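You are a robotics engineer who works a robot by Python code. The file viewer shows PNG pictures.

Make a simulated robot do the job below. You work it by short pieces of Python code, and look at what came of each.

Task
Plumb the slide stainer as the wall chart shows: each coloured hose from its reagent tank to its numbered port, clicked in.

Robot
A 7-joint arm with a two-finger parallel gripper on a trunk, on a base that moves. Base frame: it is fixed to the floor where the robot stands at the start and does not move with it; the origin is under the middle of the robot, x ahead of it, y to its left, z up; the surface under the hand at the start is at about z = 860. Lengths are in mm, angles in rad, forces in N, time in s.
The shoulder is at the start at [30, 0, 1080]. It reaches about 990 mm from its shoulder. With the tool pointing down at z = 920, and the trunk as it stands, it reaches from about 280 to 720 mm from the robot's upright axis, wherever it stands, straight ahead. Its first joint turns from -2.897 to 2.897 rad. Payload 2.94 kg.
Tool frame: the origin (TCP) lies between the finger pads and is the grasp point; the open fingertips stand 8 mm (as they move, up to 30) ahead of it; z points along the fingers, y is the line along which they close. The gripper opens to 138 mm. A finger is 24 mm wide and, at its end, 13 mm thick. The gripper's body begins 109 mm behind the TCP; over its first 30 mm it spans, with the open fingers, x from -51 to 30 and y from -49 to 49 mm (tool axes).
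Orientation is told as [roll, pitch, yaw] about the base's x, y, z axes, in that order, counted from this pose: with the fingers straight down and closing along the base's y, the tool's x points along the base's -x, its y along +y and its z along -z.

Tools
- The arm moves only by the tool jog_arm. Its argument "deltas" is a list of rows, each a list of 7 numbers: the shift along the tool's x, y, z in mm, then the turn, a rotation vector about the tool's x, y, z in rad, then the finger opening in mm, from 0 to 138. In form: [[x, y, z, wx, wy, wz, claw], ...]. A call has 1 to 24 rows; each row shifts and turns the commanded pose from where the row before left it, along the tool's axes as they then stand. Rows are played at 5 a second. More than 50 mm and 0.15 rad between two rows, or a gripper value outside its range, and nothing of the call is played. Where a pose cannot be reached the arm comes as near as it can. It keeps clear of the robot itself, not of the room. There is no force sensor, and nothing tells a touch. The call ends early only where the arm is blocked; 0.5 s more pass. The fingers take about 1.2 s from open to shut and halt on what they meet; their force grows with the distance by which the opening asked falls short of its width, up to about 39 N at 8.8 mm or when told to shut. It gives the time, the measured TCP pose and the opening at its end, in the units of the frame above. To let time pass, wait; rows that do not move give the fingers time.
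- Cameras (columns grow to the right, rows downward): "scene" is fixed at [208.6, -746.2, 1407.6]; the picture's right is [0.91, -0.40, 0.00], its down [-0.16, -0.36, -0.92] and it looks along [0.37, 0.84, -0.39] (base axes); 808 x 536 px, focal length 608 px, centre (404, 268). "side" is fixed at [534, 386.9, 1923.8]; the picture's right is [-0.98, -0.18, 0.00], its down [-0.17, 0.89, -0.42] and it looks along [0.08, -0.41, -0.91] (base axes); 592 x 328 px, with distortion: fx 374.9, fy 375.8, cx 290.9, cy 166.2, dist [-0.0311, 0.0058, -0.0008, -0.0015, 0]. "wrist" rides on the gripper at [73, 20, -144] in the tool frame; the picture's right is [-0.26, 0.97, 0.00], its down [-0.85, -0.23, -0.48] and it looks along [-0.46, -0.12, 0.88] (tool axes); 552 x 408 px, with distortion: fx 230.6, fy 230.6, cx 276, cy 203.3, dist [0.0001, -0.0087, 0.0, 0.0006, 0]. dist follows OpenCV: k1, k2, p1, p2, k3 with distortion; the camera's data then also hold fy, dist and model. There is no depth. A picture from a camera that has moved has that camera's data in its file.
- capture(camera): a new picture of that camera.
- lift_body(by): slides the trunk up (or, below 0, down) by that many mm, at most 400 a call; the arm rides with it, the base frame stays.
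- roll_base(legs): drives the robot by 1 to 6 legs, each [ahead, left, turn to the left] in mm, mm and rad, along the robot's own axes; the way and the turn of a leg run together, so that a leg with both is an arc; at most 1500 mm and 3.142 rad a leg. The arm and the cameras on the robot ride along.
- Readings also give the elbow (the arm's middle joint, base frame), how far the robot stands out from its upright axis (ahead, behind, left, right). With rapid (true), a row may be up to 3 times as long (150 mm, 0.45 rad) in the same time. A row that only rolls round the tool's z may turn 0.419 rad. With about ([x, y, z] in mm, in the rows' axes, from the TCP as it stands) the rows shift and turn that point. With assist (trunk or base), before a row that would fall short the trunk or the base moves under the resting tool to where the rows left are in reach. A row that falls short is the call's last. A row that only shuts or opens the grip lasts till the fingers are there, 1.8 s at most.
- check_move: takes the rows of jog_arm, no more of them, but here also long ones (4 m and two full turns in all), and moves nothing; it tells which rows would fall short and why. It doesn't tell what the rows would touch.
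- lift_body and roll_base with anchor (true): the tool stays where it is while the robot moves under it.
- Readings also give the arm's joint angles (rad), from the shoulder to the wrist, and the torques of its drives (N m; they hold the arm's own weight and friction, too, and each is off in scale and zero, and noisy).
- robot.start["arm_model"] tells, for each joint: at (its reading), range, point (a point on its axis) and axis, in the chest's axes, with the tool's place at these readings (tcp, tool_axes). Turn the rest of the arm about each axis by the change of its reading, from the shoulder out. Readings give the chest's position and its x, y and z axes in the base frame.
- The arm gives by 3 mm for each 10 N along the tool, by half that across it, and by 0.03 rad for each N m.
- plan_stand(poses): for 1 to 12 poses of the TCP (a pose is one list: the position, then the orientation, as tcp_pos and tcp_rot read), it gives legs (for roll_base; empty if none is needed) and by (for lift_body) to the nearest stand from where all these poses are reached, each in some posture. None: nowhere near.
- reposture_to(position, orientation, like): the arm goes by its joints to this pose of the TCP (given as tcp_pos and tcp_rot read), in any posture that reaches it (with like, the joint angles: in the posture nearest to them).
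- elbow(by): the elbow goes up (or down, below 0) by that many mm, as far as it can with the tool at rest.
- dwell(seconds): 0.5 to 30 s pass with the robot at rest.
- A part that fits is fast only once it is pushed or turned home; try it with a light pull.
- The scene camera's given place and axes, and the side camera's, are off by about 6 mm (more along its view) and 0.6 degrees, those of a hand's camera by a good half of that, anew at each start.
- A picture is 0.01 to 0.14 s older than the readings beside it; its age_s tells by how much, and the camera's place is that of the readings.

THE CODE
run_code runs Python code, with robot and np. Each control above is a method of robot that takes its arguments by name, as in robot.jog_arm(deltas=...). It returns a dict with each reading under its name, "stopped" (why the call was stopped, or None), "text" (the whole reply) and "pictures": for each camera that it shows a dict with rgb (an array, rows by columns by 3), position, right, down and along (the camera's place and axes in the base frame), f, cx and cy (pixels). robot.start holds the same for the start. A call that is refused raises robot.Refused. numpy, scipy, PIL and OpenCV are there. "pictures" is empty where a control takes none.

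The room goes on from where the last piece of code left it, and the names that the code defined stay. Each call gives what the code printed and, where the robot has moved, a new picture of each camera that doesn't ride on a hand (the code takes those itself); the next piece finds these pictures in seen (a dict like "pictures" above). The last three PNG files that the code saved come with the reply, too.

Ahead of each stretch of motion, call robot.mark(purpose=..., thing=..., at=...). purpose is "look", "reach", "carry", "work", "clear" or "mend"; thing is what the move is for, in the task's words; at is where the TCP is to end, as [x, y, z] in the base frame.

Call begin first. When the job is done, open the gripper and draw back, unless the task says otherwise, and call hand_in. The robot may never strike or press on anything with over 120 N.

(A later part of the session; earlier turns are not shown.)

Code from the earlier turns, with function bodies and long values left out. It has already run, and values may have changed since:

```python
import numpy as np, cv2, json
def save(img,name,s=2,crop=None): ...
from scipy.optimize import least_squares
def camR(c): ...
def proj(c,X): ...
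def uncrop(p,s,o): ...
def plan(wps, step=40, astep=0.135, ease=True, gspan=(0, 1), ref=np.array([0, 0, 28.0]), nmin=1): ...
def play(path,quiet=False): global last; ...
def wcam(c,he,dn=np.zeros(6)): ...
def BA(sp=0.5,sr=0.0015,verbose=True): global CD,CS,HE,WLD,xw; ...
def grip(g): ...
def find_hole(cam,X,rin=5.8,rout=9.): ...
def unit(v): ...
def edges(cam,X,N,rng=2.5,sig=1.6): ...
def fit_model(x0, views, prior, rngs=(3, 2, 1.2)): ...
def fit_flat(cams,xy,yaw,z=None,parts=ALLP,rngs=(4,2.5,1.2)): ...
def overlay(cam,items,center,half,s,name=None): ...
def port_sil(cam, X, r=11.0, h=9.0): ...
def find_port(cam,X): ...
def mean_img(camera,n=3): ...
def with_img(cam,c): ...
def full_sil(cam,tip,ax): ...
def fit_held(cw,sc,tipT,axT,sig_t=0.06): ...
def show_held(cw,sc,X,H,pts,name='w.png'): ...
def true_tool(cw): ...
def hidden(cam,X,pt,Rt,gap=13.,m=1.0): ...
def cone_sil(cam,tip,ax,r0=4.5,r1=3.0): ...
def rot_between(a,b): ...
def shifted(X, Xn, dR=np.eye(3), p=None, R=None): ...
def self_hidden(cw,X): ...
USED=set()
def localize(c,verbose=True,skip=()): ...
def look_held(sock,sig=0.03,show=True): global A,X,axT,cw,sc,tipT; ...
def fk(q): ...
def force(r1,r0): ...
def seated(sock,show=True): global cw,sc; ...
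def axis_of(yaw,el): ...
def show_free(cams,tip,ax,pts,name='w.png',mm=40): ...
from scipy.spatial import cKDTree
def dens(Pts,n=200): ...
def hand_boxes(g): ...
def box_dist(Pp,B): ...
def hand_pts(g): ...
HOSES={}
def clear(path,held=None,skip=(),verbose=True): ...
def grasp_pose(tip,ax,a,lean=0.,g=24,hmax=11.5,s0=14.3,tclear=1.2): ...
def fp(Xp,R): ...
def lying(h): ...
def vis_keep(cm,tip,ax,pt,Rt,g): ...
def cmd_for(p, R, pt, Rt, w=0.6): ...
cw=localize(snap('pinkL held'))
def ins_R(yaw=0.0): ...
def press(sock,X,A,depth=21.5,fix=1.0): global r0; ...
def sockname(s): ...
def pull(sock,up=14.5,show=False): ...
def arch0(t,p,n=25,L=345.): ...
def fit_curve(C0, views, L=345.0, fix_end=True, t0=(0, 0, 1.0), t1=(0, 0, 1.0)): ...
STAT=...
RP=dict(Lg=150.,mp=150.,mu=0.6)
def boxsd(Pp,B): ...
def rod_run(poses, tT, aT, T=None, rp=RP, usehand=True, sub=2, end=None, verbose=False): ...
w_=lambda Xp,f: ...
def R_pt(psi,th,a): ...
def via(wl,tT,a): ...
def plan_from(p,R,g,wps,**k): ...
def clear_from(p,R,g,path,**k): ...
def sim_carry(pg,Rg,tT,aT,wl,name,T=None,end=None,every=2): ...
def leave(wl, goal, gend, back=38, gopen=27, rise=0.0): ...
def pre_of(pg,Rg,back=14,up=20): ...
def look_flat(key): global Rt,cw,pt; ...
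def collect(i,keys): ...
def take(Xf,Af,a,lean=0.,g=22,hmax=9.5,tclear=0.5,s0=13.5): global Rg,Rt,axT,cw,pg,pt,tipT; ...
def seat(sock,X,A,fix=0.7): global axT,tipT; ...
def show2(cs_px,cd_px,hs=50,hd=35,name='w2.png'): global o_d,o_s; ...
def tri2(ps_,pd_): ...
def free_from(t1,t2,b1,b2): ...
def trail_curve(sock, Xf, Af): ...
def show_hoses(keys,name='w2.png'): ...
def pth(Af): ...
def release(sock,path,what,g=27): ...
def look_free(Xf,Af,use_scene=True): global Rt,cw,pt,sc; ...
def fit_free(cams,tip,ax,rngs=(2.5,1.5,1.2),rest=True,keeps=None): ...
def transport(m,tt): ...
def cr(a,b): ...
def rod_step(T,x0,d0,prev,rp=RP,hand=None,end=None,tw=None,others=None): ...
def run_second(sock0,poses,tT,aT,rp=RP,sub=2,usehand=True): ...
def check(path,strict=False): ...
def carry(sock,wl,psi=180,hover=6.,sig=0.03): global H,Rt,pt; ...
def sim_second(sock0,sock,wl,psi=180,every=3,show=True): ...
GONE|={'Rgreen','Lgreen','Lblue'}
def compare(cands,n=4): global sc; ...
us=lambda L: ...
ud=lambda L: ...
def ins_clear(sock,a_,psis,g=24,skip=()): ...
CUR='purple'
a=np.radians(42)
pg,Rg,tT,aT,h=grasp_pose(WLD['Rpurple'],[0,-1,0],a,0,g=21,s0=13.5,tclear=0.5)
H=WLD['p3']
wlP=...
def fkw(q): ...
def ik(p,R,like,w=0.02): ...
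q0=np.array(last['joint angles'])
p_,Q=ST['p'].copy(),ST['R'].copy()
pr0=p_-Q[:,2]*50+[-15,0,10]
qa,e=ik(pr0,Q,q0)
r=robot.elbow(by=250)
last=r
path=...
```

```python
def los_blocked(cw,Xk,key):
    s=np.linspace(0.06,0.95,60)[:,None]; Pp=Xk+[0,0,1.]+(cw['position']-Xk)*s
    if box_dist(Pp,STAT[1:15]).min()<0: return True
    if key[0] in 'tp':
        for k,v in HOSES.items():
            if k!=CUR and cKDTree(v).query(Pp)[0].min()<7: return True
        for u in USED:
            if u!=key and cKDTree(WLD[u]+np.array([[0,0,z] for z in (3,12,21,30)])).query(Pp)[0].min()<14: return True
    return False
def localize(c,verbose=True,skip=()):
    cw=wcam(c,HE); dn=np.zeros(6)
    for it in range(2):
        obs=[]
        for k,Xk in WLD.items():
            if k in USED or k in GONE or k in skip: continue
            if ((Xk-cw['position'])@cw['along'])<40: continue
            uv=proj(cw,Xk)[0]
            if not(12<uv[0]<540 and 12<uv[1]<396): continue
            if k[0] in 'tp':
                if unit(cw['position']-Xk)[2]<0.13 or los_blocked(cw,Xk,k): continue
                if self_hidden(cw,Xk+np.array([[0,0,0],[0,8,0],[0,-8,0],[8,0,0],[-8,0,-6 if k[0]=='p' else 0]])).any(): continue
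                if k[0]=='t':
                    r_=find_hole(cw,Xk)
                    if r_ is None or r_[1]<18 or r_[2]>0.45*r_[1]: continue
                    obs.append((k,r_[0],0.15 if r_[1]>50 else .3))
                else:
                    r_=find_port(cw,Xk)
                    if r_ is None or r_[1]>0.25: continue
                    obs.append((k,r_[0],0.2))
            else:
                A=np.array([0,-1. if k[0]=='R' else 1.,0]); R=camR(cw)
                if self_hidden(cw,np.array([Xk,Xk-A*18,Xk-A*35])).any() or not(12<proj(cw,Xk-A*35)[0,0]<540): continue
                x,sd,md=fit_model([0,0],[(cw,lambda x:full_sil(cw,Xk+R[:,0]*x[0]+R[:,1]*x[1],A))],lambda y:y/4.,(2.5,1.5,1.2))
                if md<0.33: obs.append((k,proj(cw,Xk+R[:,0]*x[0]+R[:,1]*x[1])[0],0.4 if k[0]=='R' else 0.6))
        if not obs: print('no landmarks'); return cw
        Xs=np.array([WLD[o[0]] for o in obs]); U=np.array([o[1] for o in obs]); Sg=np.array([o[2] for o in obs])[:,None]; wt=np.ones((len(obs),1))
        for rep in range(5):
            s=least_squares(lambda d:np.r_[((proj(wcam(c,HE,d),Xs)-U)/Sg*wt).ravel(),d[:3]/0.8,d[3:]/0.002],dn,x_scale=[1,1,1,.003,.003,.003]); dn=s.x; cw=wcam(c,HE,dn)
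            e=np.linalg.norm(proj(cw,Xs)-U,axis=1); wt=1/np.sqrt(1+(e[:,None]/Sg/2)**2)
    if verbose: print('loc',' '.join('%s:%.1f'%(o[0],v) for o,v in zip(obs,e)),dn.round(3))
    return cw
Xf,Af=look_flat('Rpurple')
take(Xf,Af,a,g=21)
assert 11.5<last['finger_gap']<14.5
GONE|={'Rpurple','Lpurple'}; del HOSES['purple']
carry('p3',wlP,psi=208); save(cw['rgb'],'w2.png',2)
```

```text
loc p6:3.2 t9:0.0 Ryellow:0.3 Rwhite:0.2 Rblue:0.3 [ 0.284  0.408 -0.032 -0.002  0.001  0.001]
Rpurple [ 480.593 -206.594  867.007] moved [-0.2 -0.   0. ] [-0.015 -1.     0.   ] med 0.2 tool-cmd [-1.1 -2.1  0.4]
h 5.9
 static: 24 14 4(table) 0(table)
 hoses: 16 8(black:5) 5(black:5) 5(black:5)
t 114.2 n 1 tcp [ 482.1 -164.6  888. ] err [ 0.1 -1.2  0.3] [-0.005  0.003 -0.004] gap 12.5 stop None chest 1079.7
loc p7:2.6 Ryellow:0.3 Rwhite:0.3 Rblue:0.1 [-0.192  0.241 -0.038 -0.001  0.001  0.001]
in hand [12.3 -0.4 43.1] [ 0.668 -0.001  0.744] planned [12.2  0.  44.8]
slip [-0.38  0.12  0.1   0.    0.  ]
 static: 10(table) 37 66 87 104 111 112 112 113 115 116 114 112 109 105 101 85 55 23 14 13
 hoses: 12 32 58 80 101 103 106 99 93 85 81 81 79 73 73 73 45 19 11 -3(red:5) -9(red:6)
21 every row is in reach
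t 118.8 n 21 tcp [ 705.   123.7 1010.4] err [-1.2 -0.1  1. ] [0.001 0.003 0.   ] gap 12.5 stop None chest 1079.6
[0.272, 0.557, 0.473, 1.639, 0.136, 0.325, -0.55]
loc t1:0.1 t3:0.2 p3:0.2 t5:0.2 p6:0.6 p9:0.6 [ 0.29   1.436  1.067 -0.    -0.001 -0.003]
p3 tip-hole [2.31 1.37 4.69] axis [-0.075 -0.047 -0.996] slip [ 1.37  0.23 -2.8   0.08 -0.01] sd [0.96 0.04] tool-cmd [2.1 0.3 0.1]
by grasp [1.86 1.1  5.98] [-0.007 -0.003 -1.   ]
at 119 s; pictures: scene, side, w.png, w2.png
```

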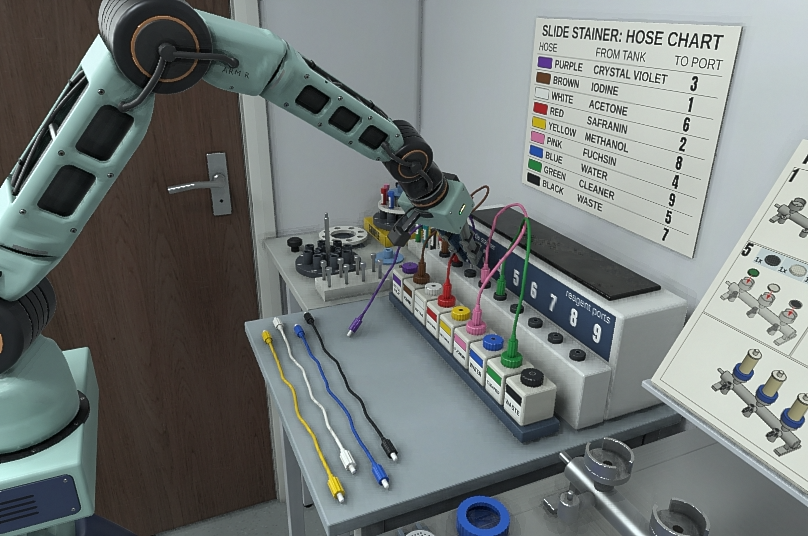

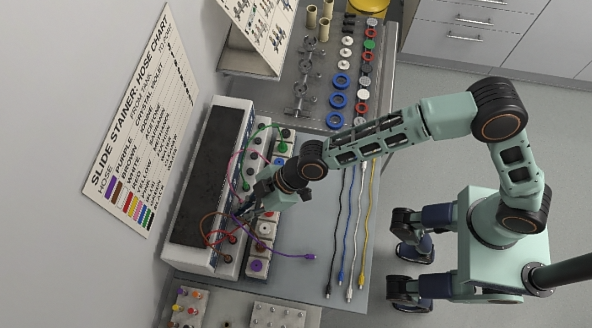

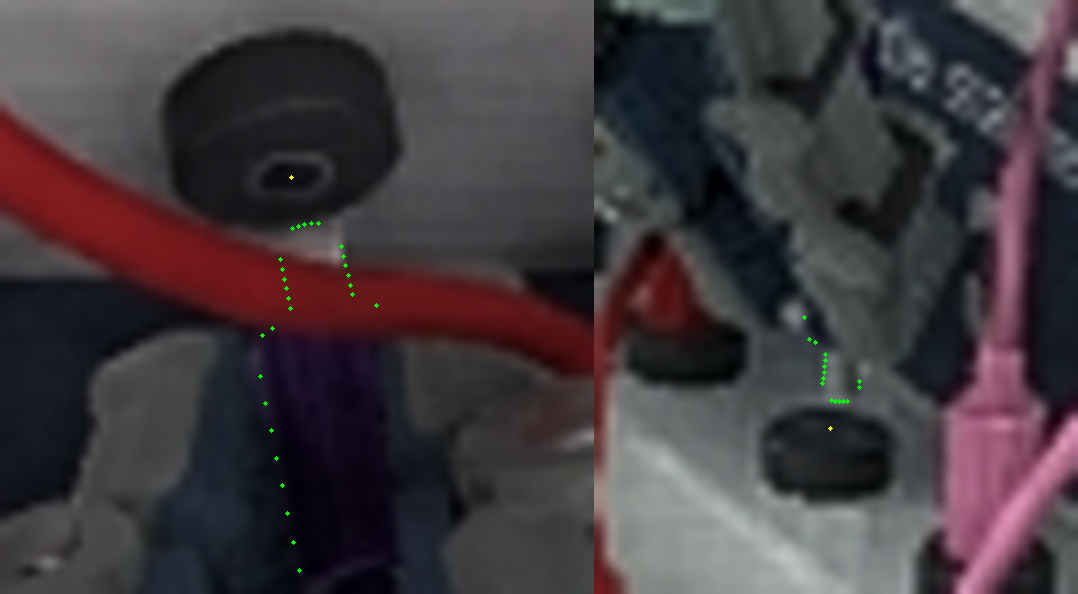

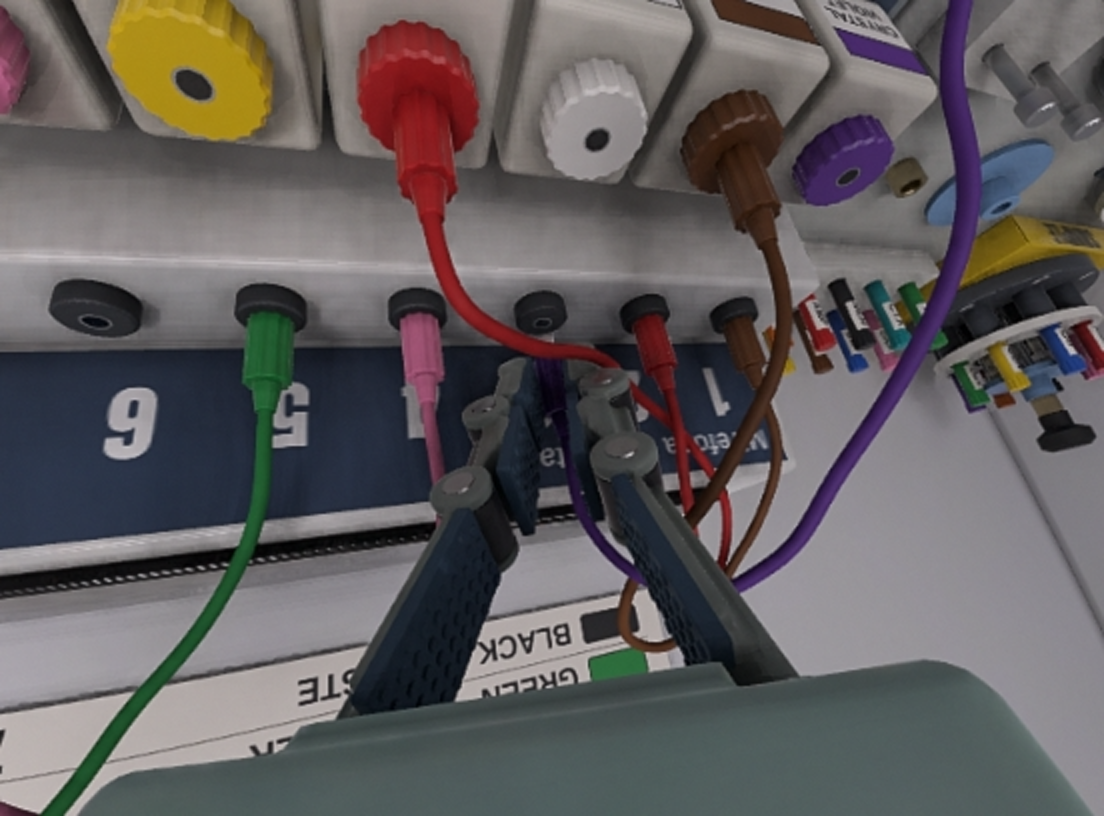

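```python
seat('p3',H+[2.0,1.2,5.8],unit([-0.012,-0.006,-1]))
sc=with_img(CS,mean_img('scene',2)); sd_=with_img(CD,mean_img('side',2)); show2((365,315),(300,250))
save(cw['rgb'],'s.png',2)
```

```text
t 120.5 n 6 tcp [702.6 120.7 992.7] err [-0.6 -1.7 10.8] [ 0.006 -0.02   0.   ] gap 12.7 stop None chest 1080.6
force [-1.4  0.9 17.3]
p3 tip by tool [ -0.6  -0.4 -10.4] tool-cmd [ 1.1 -0.5 10.7]
t 121.3 n 2 tcp [702.8 121.8 993.5] err [-0.9 -0.6 -2.9] [0.002 0.002 0.001] gap 12.7 stop None chest 1078.4
force [ 2.8  1.8 -2.8]
p3 tip by tool [ -0.7  -0.4 -10.6] tool-cmd [ 1.3 -0.4 -3.6]
HOLDS
at 121 s; pictures: scene, side, w.png, w2.png, s.png
```

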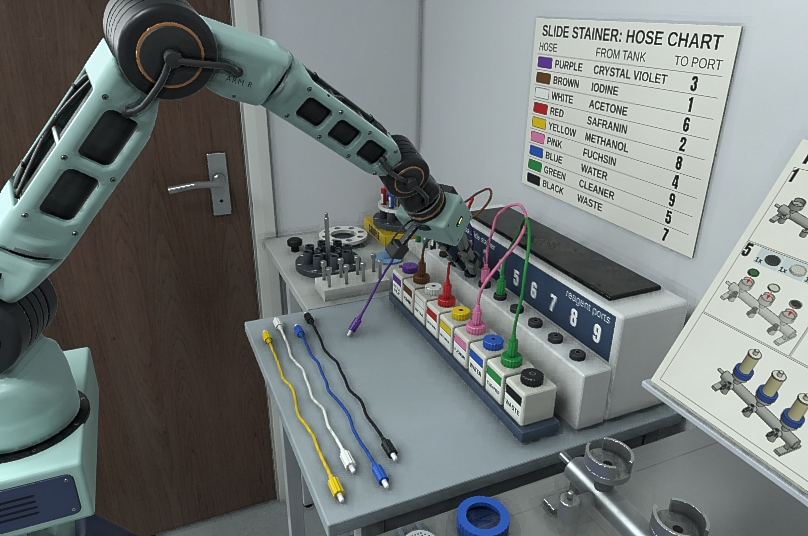

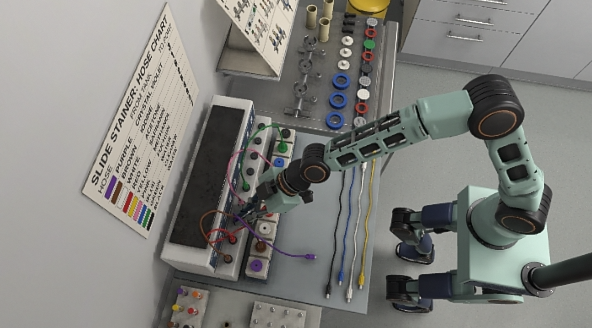

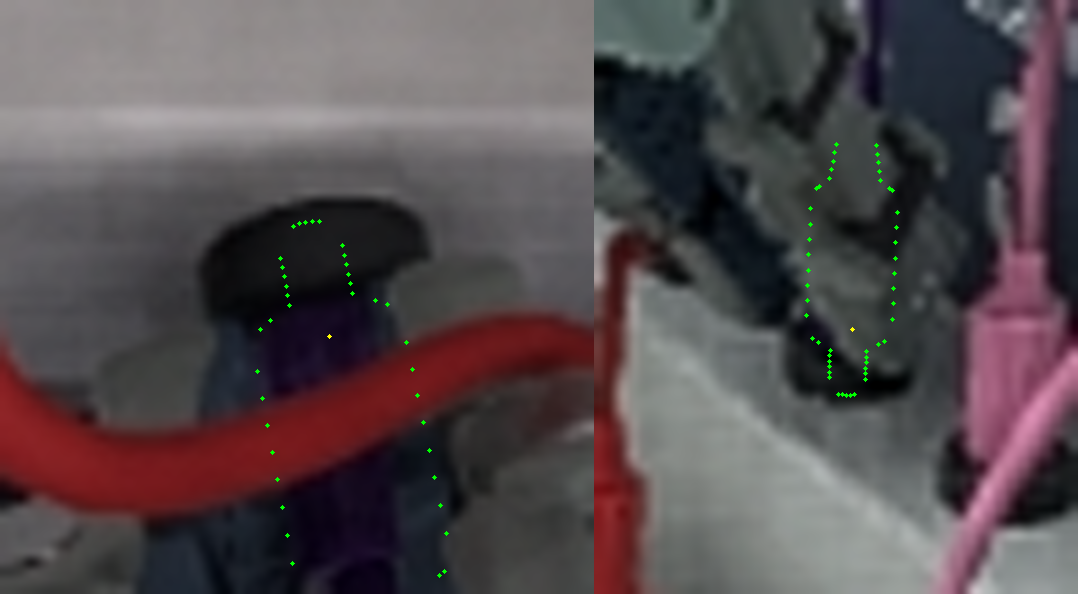

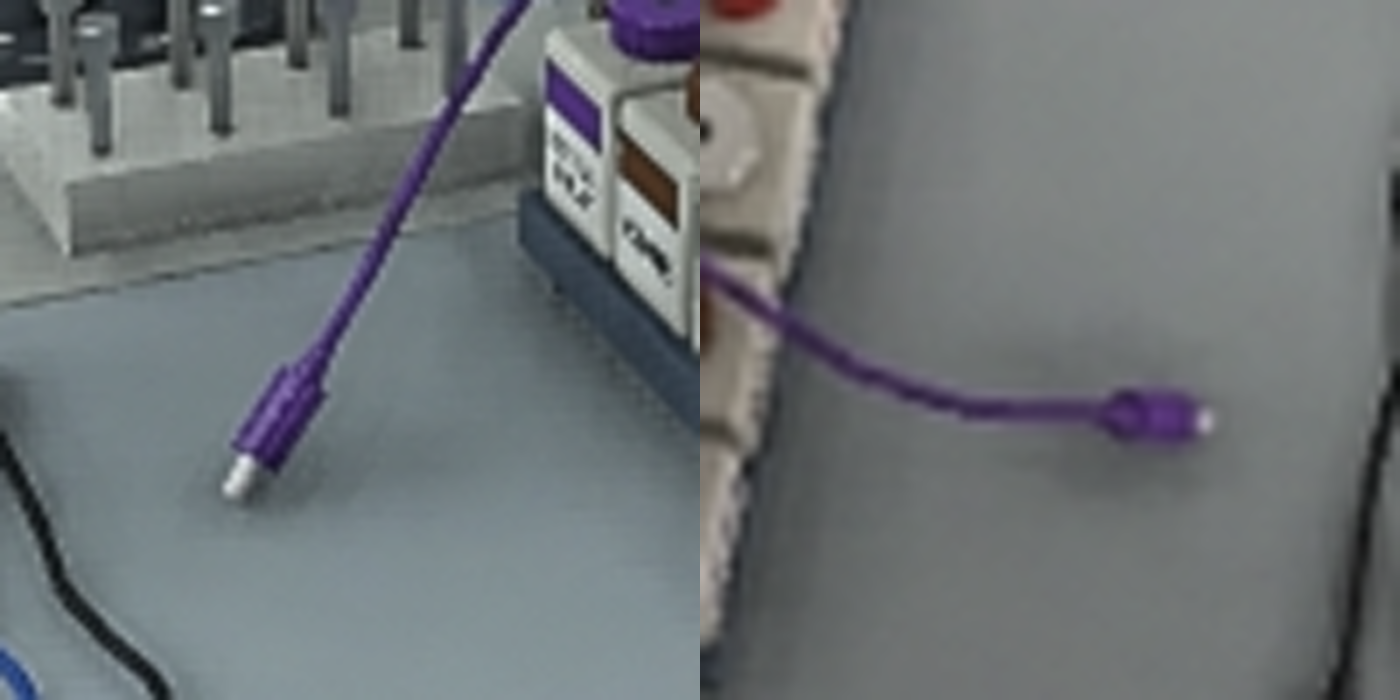

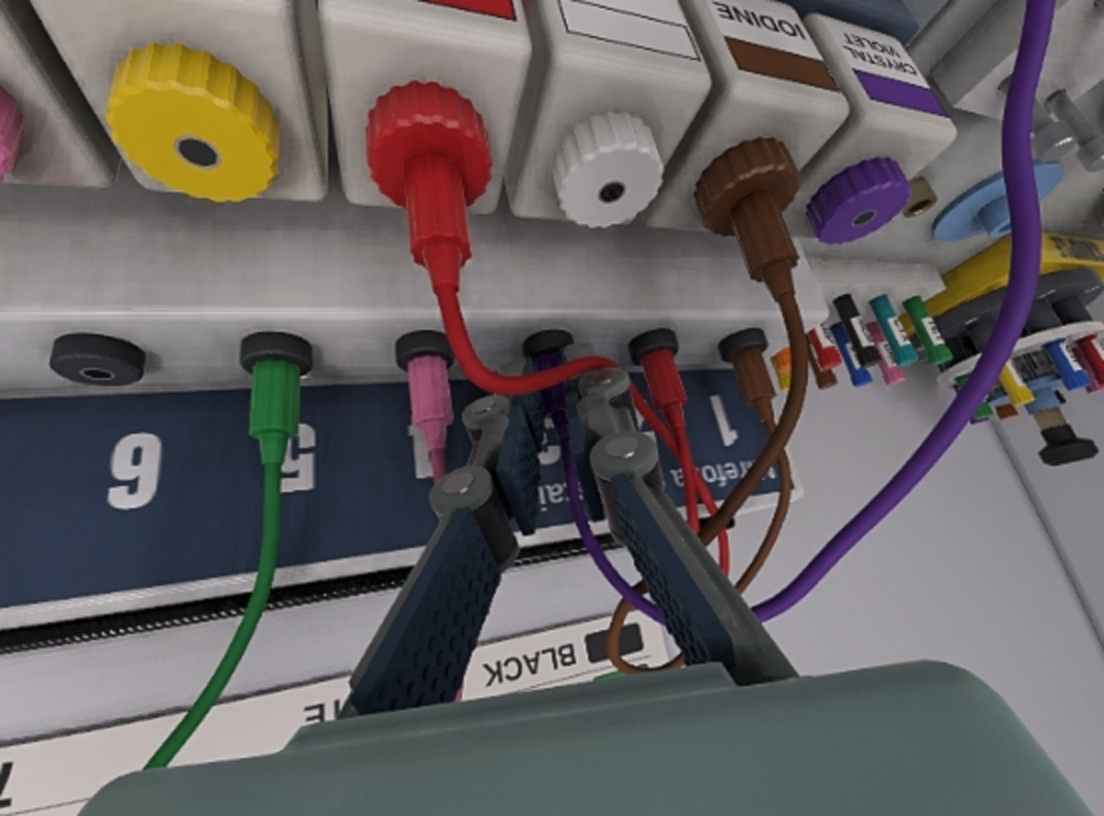

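```python
Xf,Af=free_from((230,495),(1215,421),(322,357),(1100,412)); ps_,th_=pth(Af)
HOSES['purple']=dens([WLD['p3']+[0,0,34],(720,137,1030),(700,152,1058),(670,170,1055),(630,188,1020),(585,192,965),(545,185,915),Xf-Af*44],60); show_hoses(['purple'])
a=np.radians(48)
pg,Rg,tT,aT,h=grasp_pose(Xf,Af,a,0,g=26,s0=14.5,hmax=8.5)
path=leave([([600,85,1035],203,78),([535,150,985],ps_+3,55),(Xf+[14,3,78],ps_,th_+10)],(pre_of(pg,Rg,30,5),Rg),26,back=55,gopen=25); clear(path+[(pg,Rg,26)]); check(path)
```

```text
[499.6 164.9 862.5] [530.3 174.7 890.9] 43.0
[501.1 165.1 861.7] [-0.679 -0.247 -0.692] psi 200.0 th 44.0 [ 0.26  0.02  0.02 -0.53 -0.47 -0.29 -0.56]
 static: 18 35 63 75 85 92 88 87 87 61 51 16
 hoses: -6(red:5) -5(red:5) 7(red:10) 31 53 67 61 50 38 21 15 11
11 every row is in reach
at 121 s; pictures: scene, side, w.png, w2.png
```

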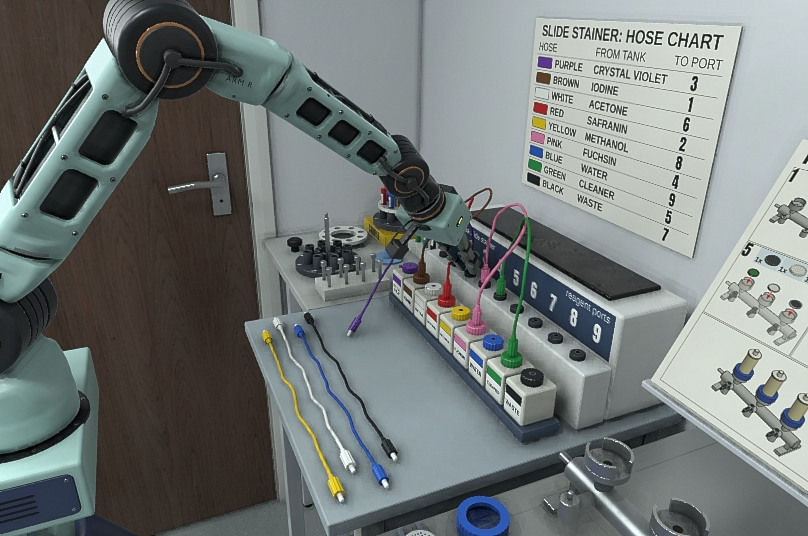

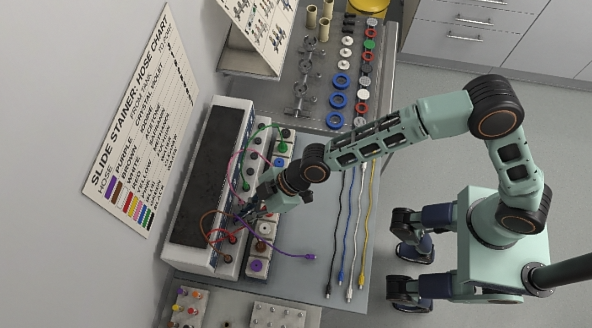

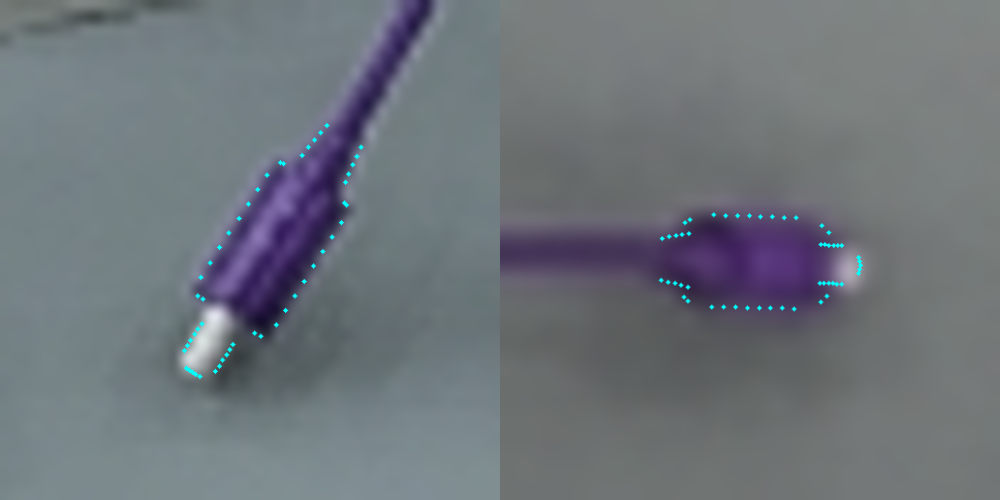

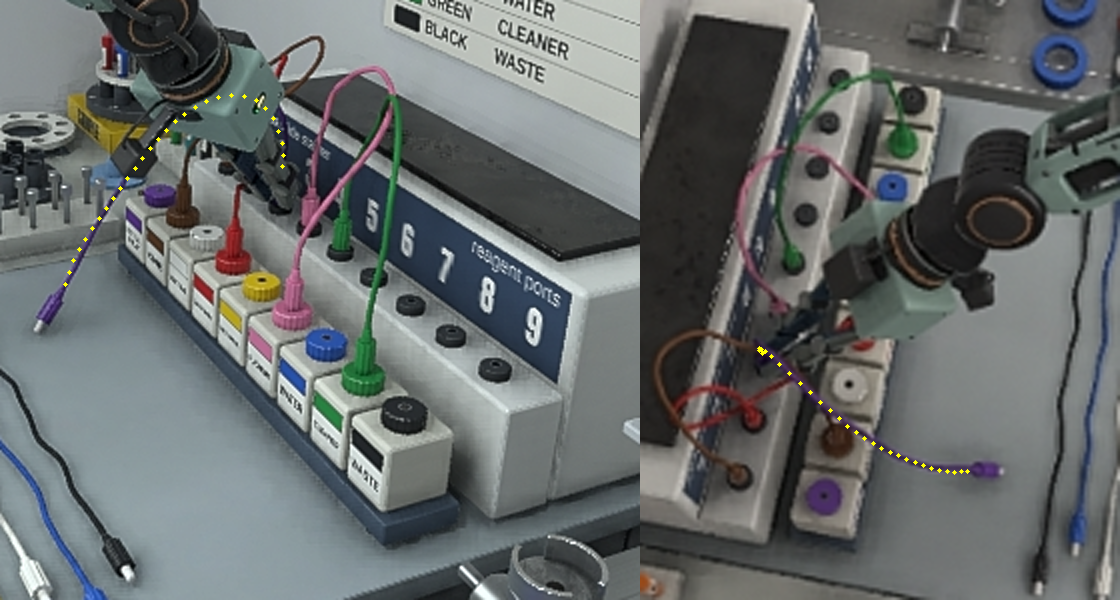

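```python
release('p3',path,'purple hose, tank end',25); print(last['joint angles'])
Xg,Ag=look_free(Xf,Af)
```

```text
t 122.4 n 1 tcp [701.9 120.1 995.4] err [-1.8 -2.3 -1. ] [ 0.001  0.002 -0.   ] gap 25.2 stop None chest 1078.8
t 125.1 n 11 tcp [513.9 172.  939.3] err [-1.8  0.6  0. ] [-0.     0.004  0.003] gap 25.7 stop None chest 1078.7
[-0.047, 0.515, 0.389, 1.689, -0.232, 0.955, 0.169]
loc Ryellow:0.1 Lwhite:0.3 Lblack:1.2 [ 0.678 -0.254  0.134 -0.001 -0.001 -0.001]
[501.6 165.2 861.8] [-0.697 -0.298 -0.653] moved [0.4 0.1 0.1] [-0.02 -0.05  0.04] sd [ 0.25  0.01  0.01 -0.    0.   -0.53 -0.57] tool-cmd [-0.2  0.1  0. ]
at 125 s; pictures: scene, side, w.png
```

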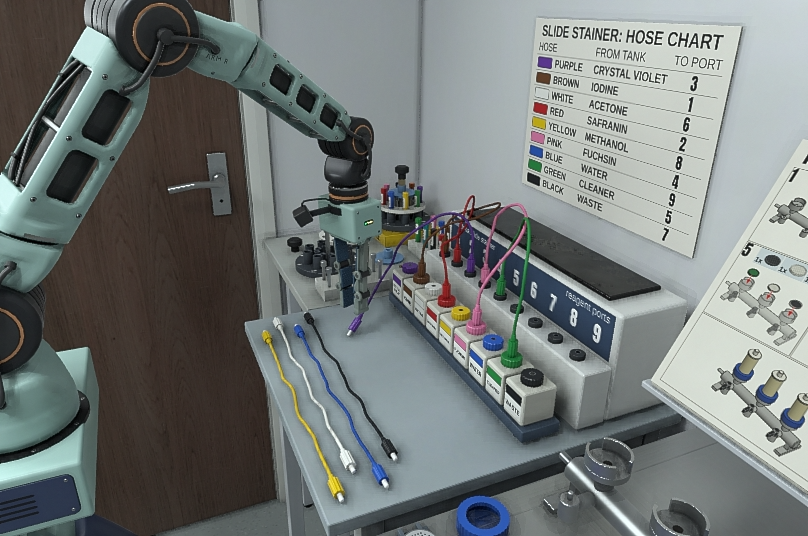

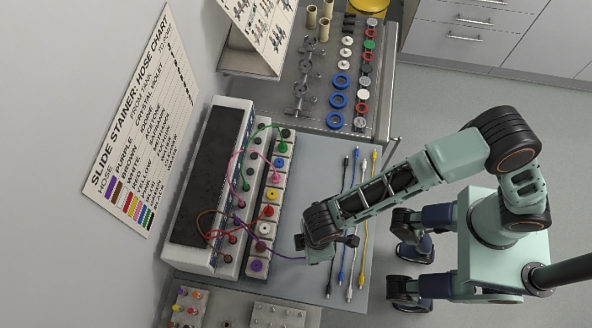

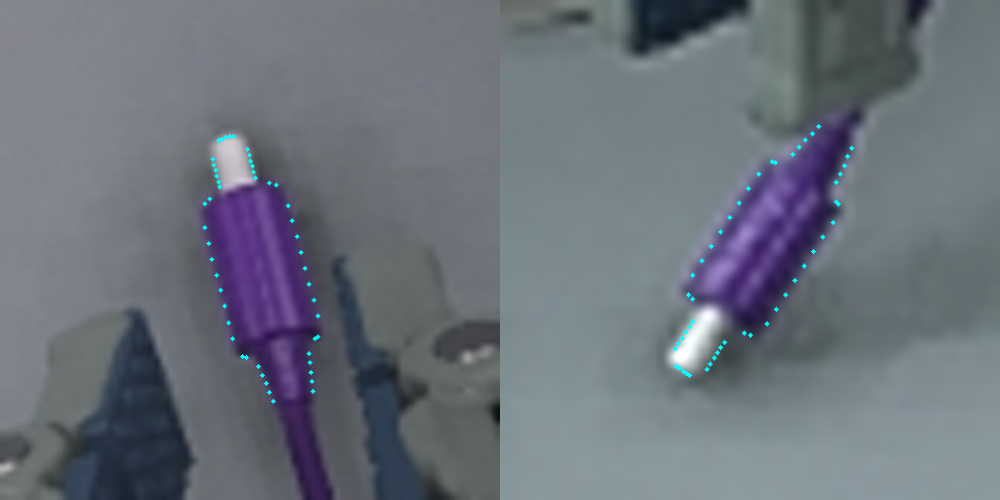

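```python
take(Xg,Ag,a,g=26,hmax=8,tclear=1.5,s0=14.5)
assert 11.5<last['finger_gap']<14.5
H=WLD['t1']; ps_,th_=pth(Ag)
wl=[(Xg+[10,6,45],ps_-3,th_+8),([590,215,980],187,82),(H+[-8,-1,22],180,90)]
C=sim_second('p3','t1',wl,180,every=30); print(C[5::10].round(0).tolist())
carry('t1',wl,sig=0.03)
```

```text
h 8.0
 static: 45 33 20 16
 hoses: 57 50 44 43
t 127.0 n 1 tcp [517.7 171.1 903.9] err [-0.9 -1.5  0. ] [-0.002  0.003 -0.005] gap 12.6 stop None chest 1078.7
loc Lwhite:0.5 Lblack:1.5 [ 0.482  0.046  0.375  0.    -0.    -0.001]
in hand [18.   1.2 41.6] [ 0.743 -0.003  0.669] planned [17.4  0.  42.5]
slip [-0.28  0.09  0.02  0.    0.01]
 static: 13 38 65 73 73 63 38 18 5(cap1) -6(cap1)
 hoses: 51 70 95 81 68 54 36 29 26 23
0 [501. 165. 863.] tw -1 top [ 682.  183. 1060.] [(19, 'red')]
10 [650. 232. 936.] tw -7 top [ 681.  189. 1129.] [(-3, 'brown')]
[[649.0, 234.0, 1010.0], [648.0, 234.0, 1069.0], [665.0, 210.0, 1119.0], [699.0, 166.0, 1124.0], [721.0, 136.0, 1081.0], [725.0, 131.0, 1022.0]]
 static: 13 38 65 73 73 63 38 18 5(cap1)
 hoses: 51 70 95 81 68 54 37 30 27
9 every row is in reach
t 129.2 n 9 tcp [630.3 232.6 993.9] err [-1.3 -0.6 -0.4] [-0.005  0.004 -0.003] gap 12.6 stop None chest 1079.1
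[-0.693, 0.445, -0.201, 1.887, -1.344, 0.318, 1.752]
loc t1:0.1 t3:0.1 t5:0.1 p6:0.2 p7:0.0 [-0.689  2.457  0.593 -0.001 -0.001  0.   ]
t1 tip-hole [0.78 1.2  5.6 ] axis [-0.006  0.019 -1.   ] slip [ 0.06 -0.25 -0.33  0.    0.02] sd [0.44 0.02] tool-cmd [ 0.7 -0.  -0.3]
by grasp [0.49 0.77 5.66] [-0.005 -0.005 -1.   ]
at 129 s; pictures: scene, side, w.png
```

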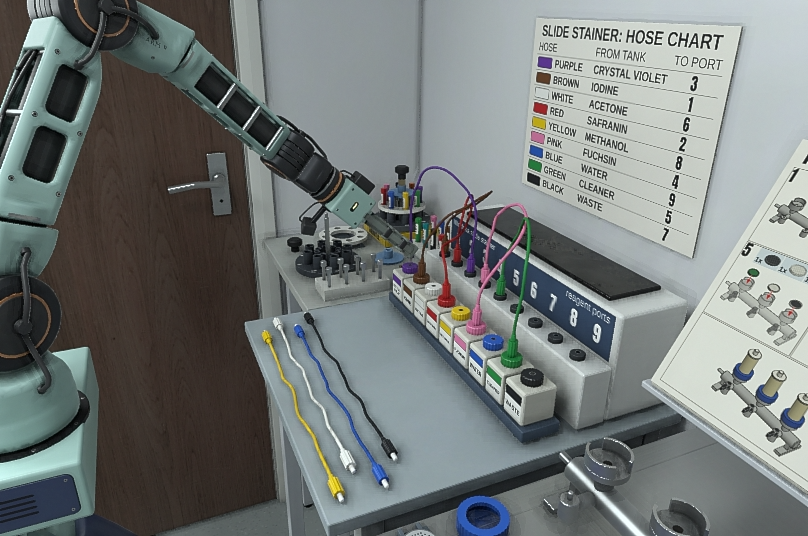

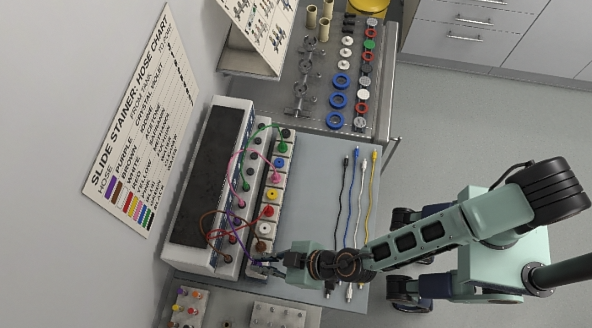

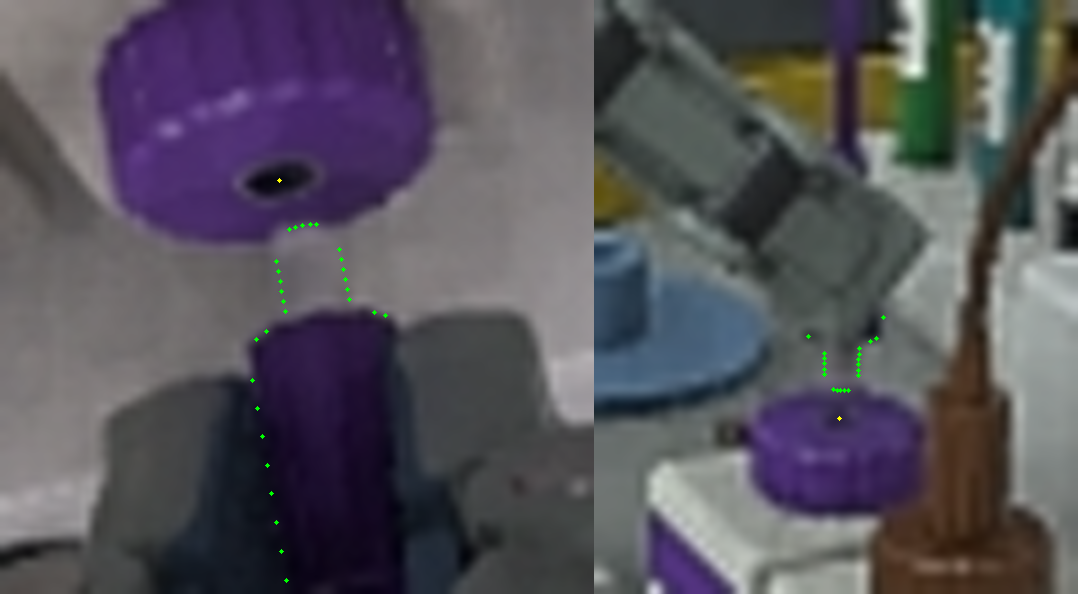

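```python
seat('t1',H+[0.65,1.1,5.6],unit([-0.005,0.003,-1]))
sc=with_img(CS,mean_img('scene',2)); sd_=with_img(CD,mean_img('side',2))
save(sc['rgb'],'s.png',6,(395,155,555,375)); save(sd_['rgb'],'d.png',7,(190,115,300,285))
```

```text
t 130.8 n 6 tcp [628.9 232.8 977.5] err [-1.2  0.6 10.4] [-0.001 -0.015  0.001] gap 12.6 stop None chest 1080.4
force [ 4.3  3.5 15. ]
t1 tip by tool [ -0.2   0.5 -10.6] tool-cmd [ 0.3  0.3 10.3]
t 131.4 n 2 tcp [629.4 232.4 978.2] err [-1.2  0.2 -3.4] [-0.005  0.006 -0.   ] gap 12.6 stop None chest 1079.6
force [ 0.2  2.  -3.2]
t1 tip by tool [  0.3  -0.  -10.7] tool-cmd [ 1.2 -0.  -3.9]
HOLDS
at 131 s; pictures: scene, side, w.png, s.png, d.png
```

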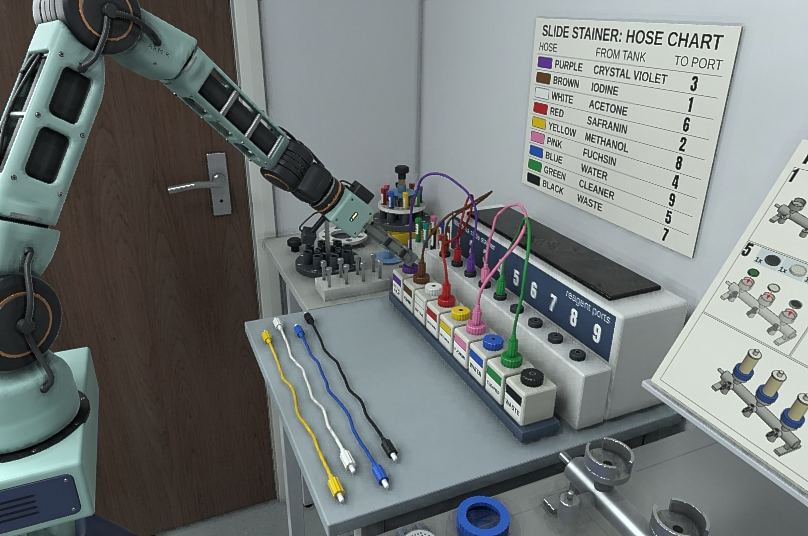

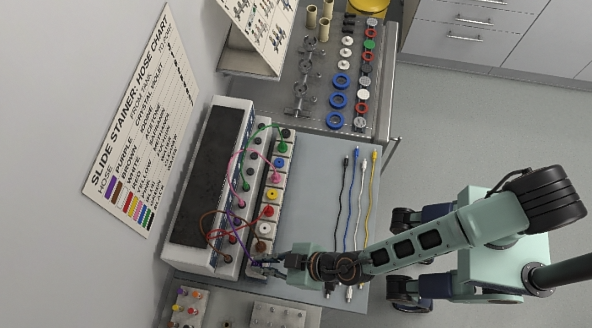

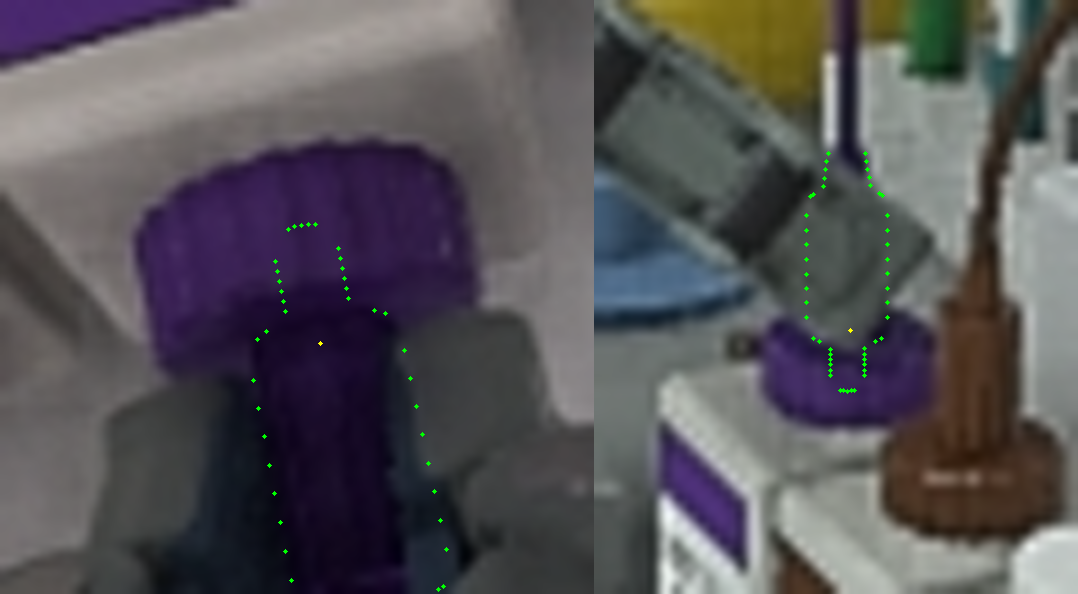

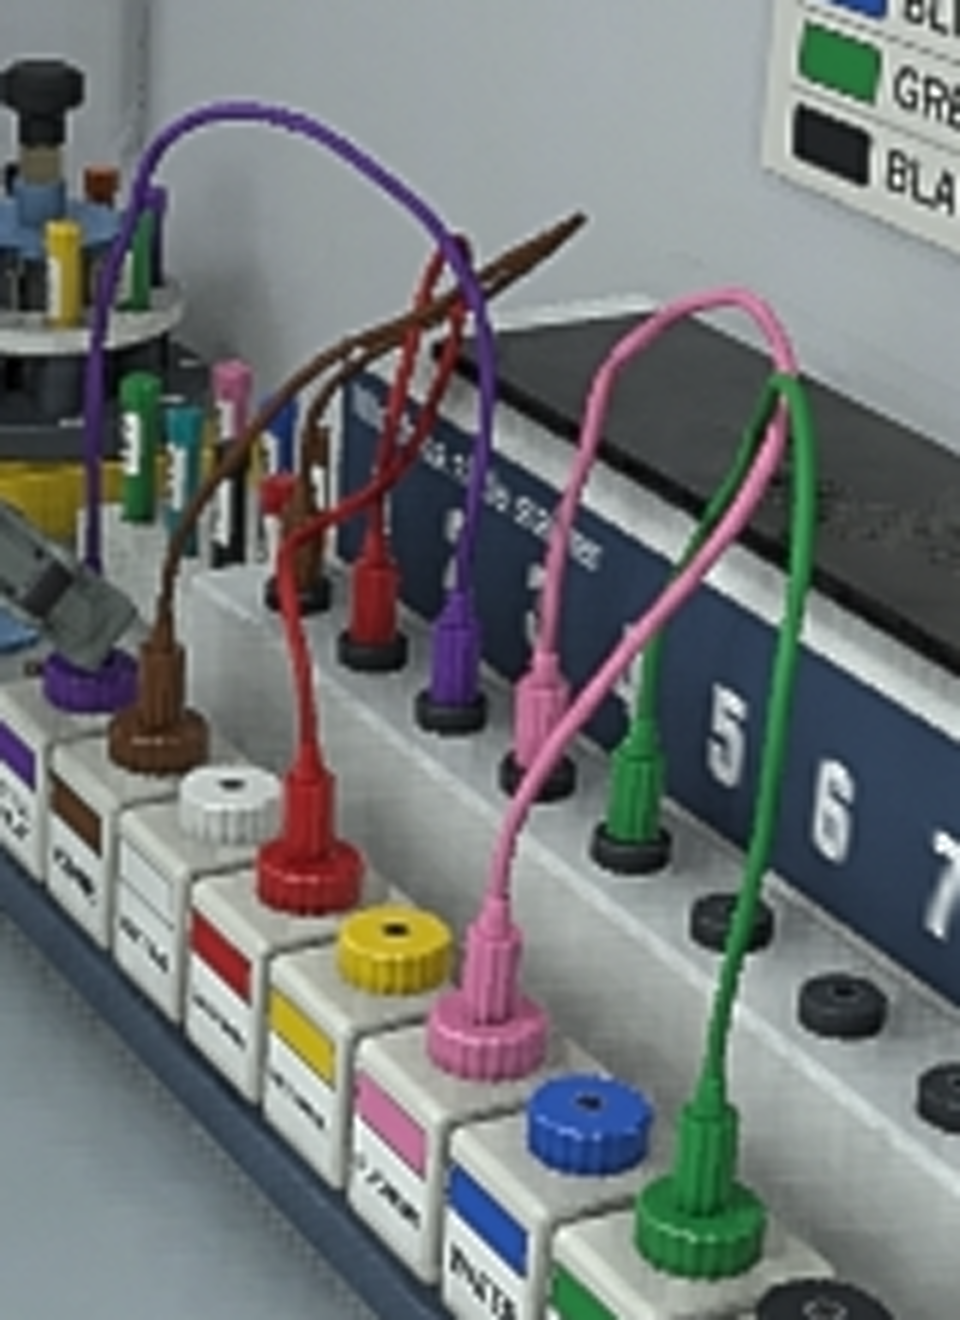

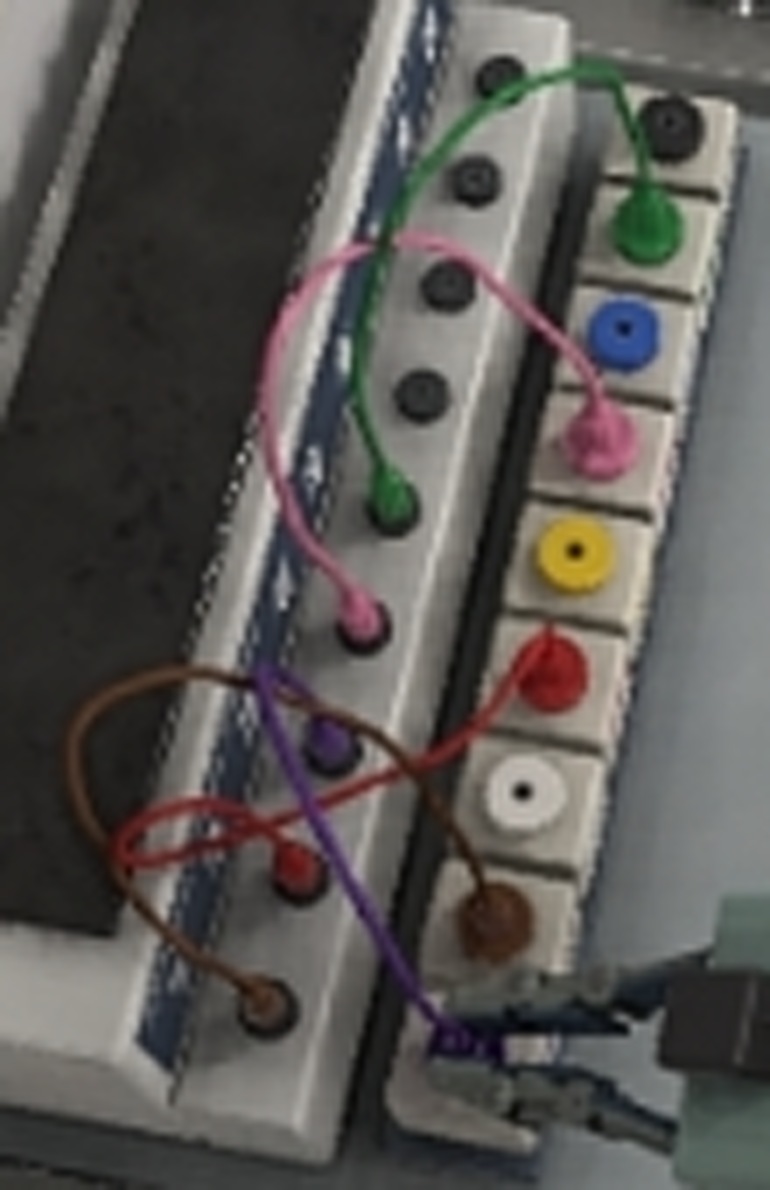

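```python
us=lambda L:np.array([uncrop(p,6,(395,155)) for p in L]); ud=lambda L:np.array([uncrop(p,7,(190,115)) for p in L])
HOSES['purple']=dens(fit_curve(arch0('t1','p3',13),[(sc,us([(93,500),(96,370),(112,260),(150,160),(200,115),(260,110),(330,140),(400,195),(460,265),(487,350),(480,450),(467,550)])),(sd_,ud([(430,1015),(385,945),(340,865),(300,780),(268,705),(262,672),(290,690)]))]),60)
HOSES['brown']=dens(fit_curve(dens(HOSES['brown'],13),[(sc,us([(168,580),(205,495),(260,420),(320,360),(400,325),(470,288),(530,250),(582,217),(500,285),(380,345),(320,400),(310,470)])),(sd_,ud([(475,875),(440,810),(395,755),(330,710),(250,682),(180,670),(110,690),(75,740),(82,810),(120,880),(175,945),(230,985)]))]),60)
HOSES['red']=dens(fit_curve(dens(HOSES['red'],19),[(sc,us([(305,700),(292,620),(288,555),(320,525),(375,495),(420,425),(450,350),(460,245),(430,275),(405,360),(385,450)])),(sd_,ud([(545,640),(505,695),(460,745),(390,780),(300,815),(210,845),(125,862),(135,830),(190,803),(250,815)]))]),60)
print(HOSES['brown'][::6].round(0).tolist()); print(HOSES['red'][::6].round(0).tolist())
CUR='black'; a=np.radians(48); RP['mu']=0.38
pg,Rg,tT,aT,h=grasp_pose(WLD['Lblack'],[0,1,0],a,0,g=22,s0=14,tclear=0.5); print(h)
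H=WLD['p7']; ins_clear('p7',a,(176,180,184))
for wl in ([([455,266,915],92,10),([490,215,1000],115,60),([570,20,1005],168,90),([640,-64,992],180,90),(H+[-35,0,20],180,90),(H+[-6,0,13],180,90)],):
    o,T=sim_carry(pg,Rg,tT,aT,wl+[(H+[0,0,6],180,90)],'black',every=3)
```

```text
[[650.0, 182.0, 981.0], [657.0, 175.0, 1015.0], [671.0, 164.0, 1045.0], [693.0, 154.0, 1071.0], [722.0, 149.0, 1090.0], [755.0, 154.0, 1099.0], [781.0, 174.0, 1091.0], [776.0, 202.0, 1071.0], [756.0, 222.0, 1050.0], [734.0, 232.0, 1025.0]]
[[651.0, 82.0, 981.0], [654.0, 105.0, 1006.0], [668.0, 135.0, 1015.0], [694.0, 158.0, 1015.0], [723.0, 176.0, 1017.0], [748.0, 196.0, 1031.0], [764.0, 209.0, 1057.0], [753.0, 200.0, 1084.0], [734.0, 185.0, 1062.0], [725.0, 182.0, 1029.0]]
5.90000000000002
p7 a 48 psi 176  | machine 21 ['pink 2(b7,n0)'] | machine 21 ['pink 3(b6,n0)']
p7 a 48 psi 180  | machine 23 ['pink 6(b7,n0)', 'green 6(b13,n0)'] | machine 23 ['pink 6(b6,n0)', 'green 5(b12,n0)']
p7 a 48 psi 184  | machine 21 ['green 0(b13,n0)'] | machine 21 ['green 0(b12,n0)']
 static: 11(table) 39 66 84 101 114 125 134 138 137 133 130 126 118 109 99 87 73 58 45 39 22 13 -4(ledge)
 hoses: 13 33 57 78 99 117 132 136 132 129 126 121 119 107 99 94 91 68 44 28 17 12 7(green:13) 6(green:13)
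0 [453. 269. 867.] far tip [ 453. -168.  867.] [ 0.   -1.    0.04] top [ 453. -166.  867.] [(21, 'blue')]
3 [457. 262. 936.] far tip [ 452. -156.  867.] [-0.05 -1.    0.03] top [463. 199. 952.] [(23, 'blue')]
6 [470. 244. 981.] far tip [ 453. -135.  864.] [-0.17 -0.97 -0.16] top [ 482.  187. 1017.] []
9 [ 489.  217. 1000.] far tip [ 457. -116.  862.] [-0.28 -0.89 -0.37] top [ 508.  156. 1056.] []
12 [ 511.  164. 1003.] far tip [ 457. -115.  862.] [-0.57 -0.72 -0.4 ] top [ 534.  115. 1071.] []
15 [ 541.   81. 1005.] far tip [ 456. -114.  861.] [-0.85 -0.29 -0.44] top [ 560.   46. 1082.] []
18 [ 586.   -9. 1003.] far tip [ 456. -113.  861.] [-0.8   0.34 -0.5 ] top [ 587.  -60. 1087.] []
21 [675. -68. 986.] far tip [ 456. -113.  861.] [-0.75  0.49 -0.44] top [ 645. -108. 1071.] [(13, 'green')]
24 [724. -69. 952.] far tip [ 455. -113.  862.] [-0.87  0.35 -0.35] top [ 685. -103. 1041.] [(-1, 'green')]
at 131 s; pictures: none, as the robot has not moved
```

```python
wlK=wl
path=leave([([555,232,985],150,55),([462,235,930],97,8)],(pre_of(pg,Rg),Rg),22,back=40); clear(path+[(pg,Rg,22)],skip=['black']); check(path,True)
release('t1',path,'black hose, port end'); print(last['joint angles'],last['elbow'])
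Xf,Af=look_flat('Lblack')
```

```text
static: 14 33 49 56 59 61 63 67 73 80 85 91 98 94 86 76 65 42 31 1(table)
 hoses: 11 19 34 44 51 57 63 69 72 71 72 78 89 96 82 69 55 31 22 5(blue:10)
19 every row is in reach
t 132.0 n 1 tcp [630.5 231.  980.8] err [-0.1 -1.2 -0.8] [-0.005  0.006 -0.   ] gap 27.6 stop None chest 1079.6
t 136.3 n 19 tcp [452.7 218.2 918.4] err [-0.4 -1.7 -1.1] [-0.005 -0.001 -0.004] gap 21.9 stop None chest 1079.6
[0.162, 0.483, 0.298, 2.054, 0.915, 0.773, 0.948] [223.6, -23.1, 1384.6]
no landmarks
Lblack [453.13  268.004 867.007] moved [ 0.  -1.1  0. ] [-0.002  1.     0.   ] med 0.12 tool-cmd [ 1.2 -2.  -1.6]
at 136 s; pictures: scene, side, w.png
```

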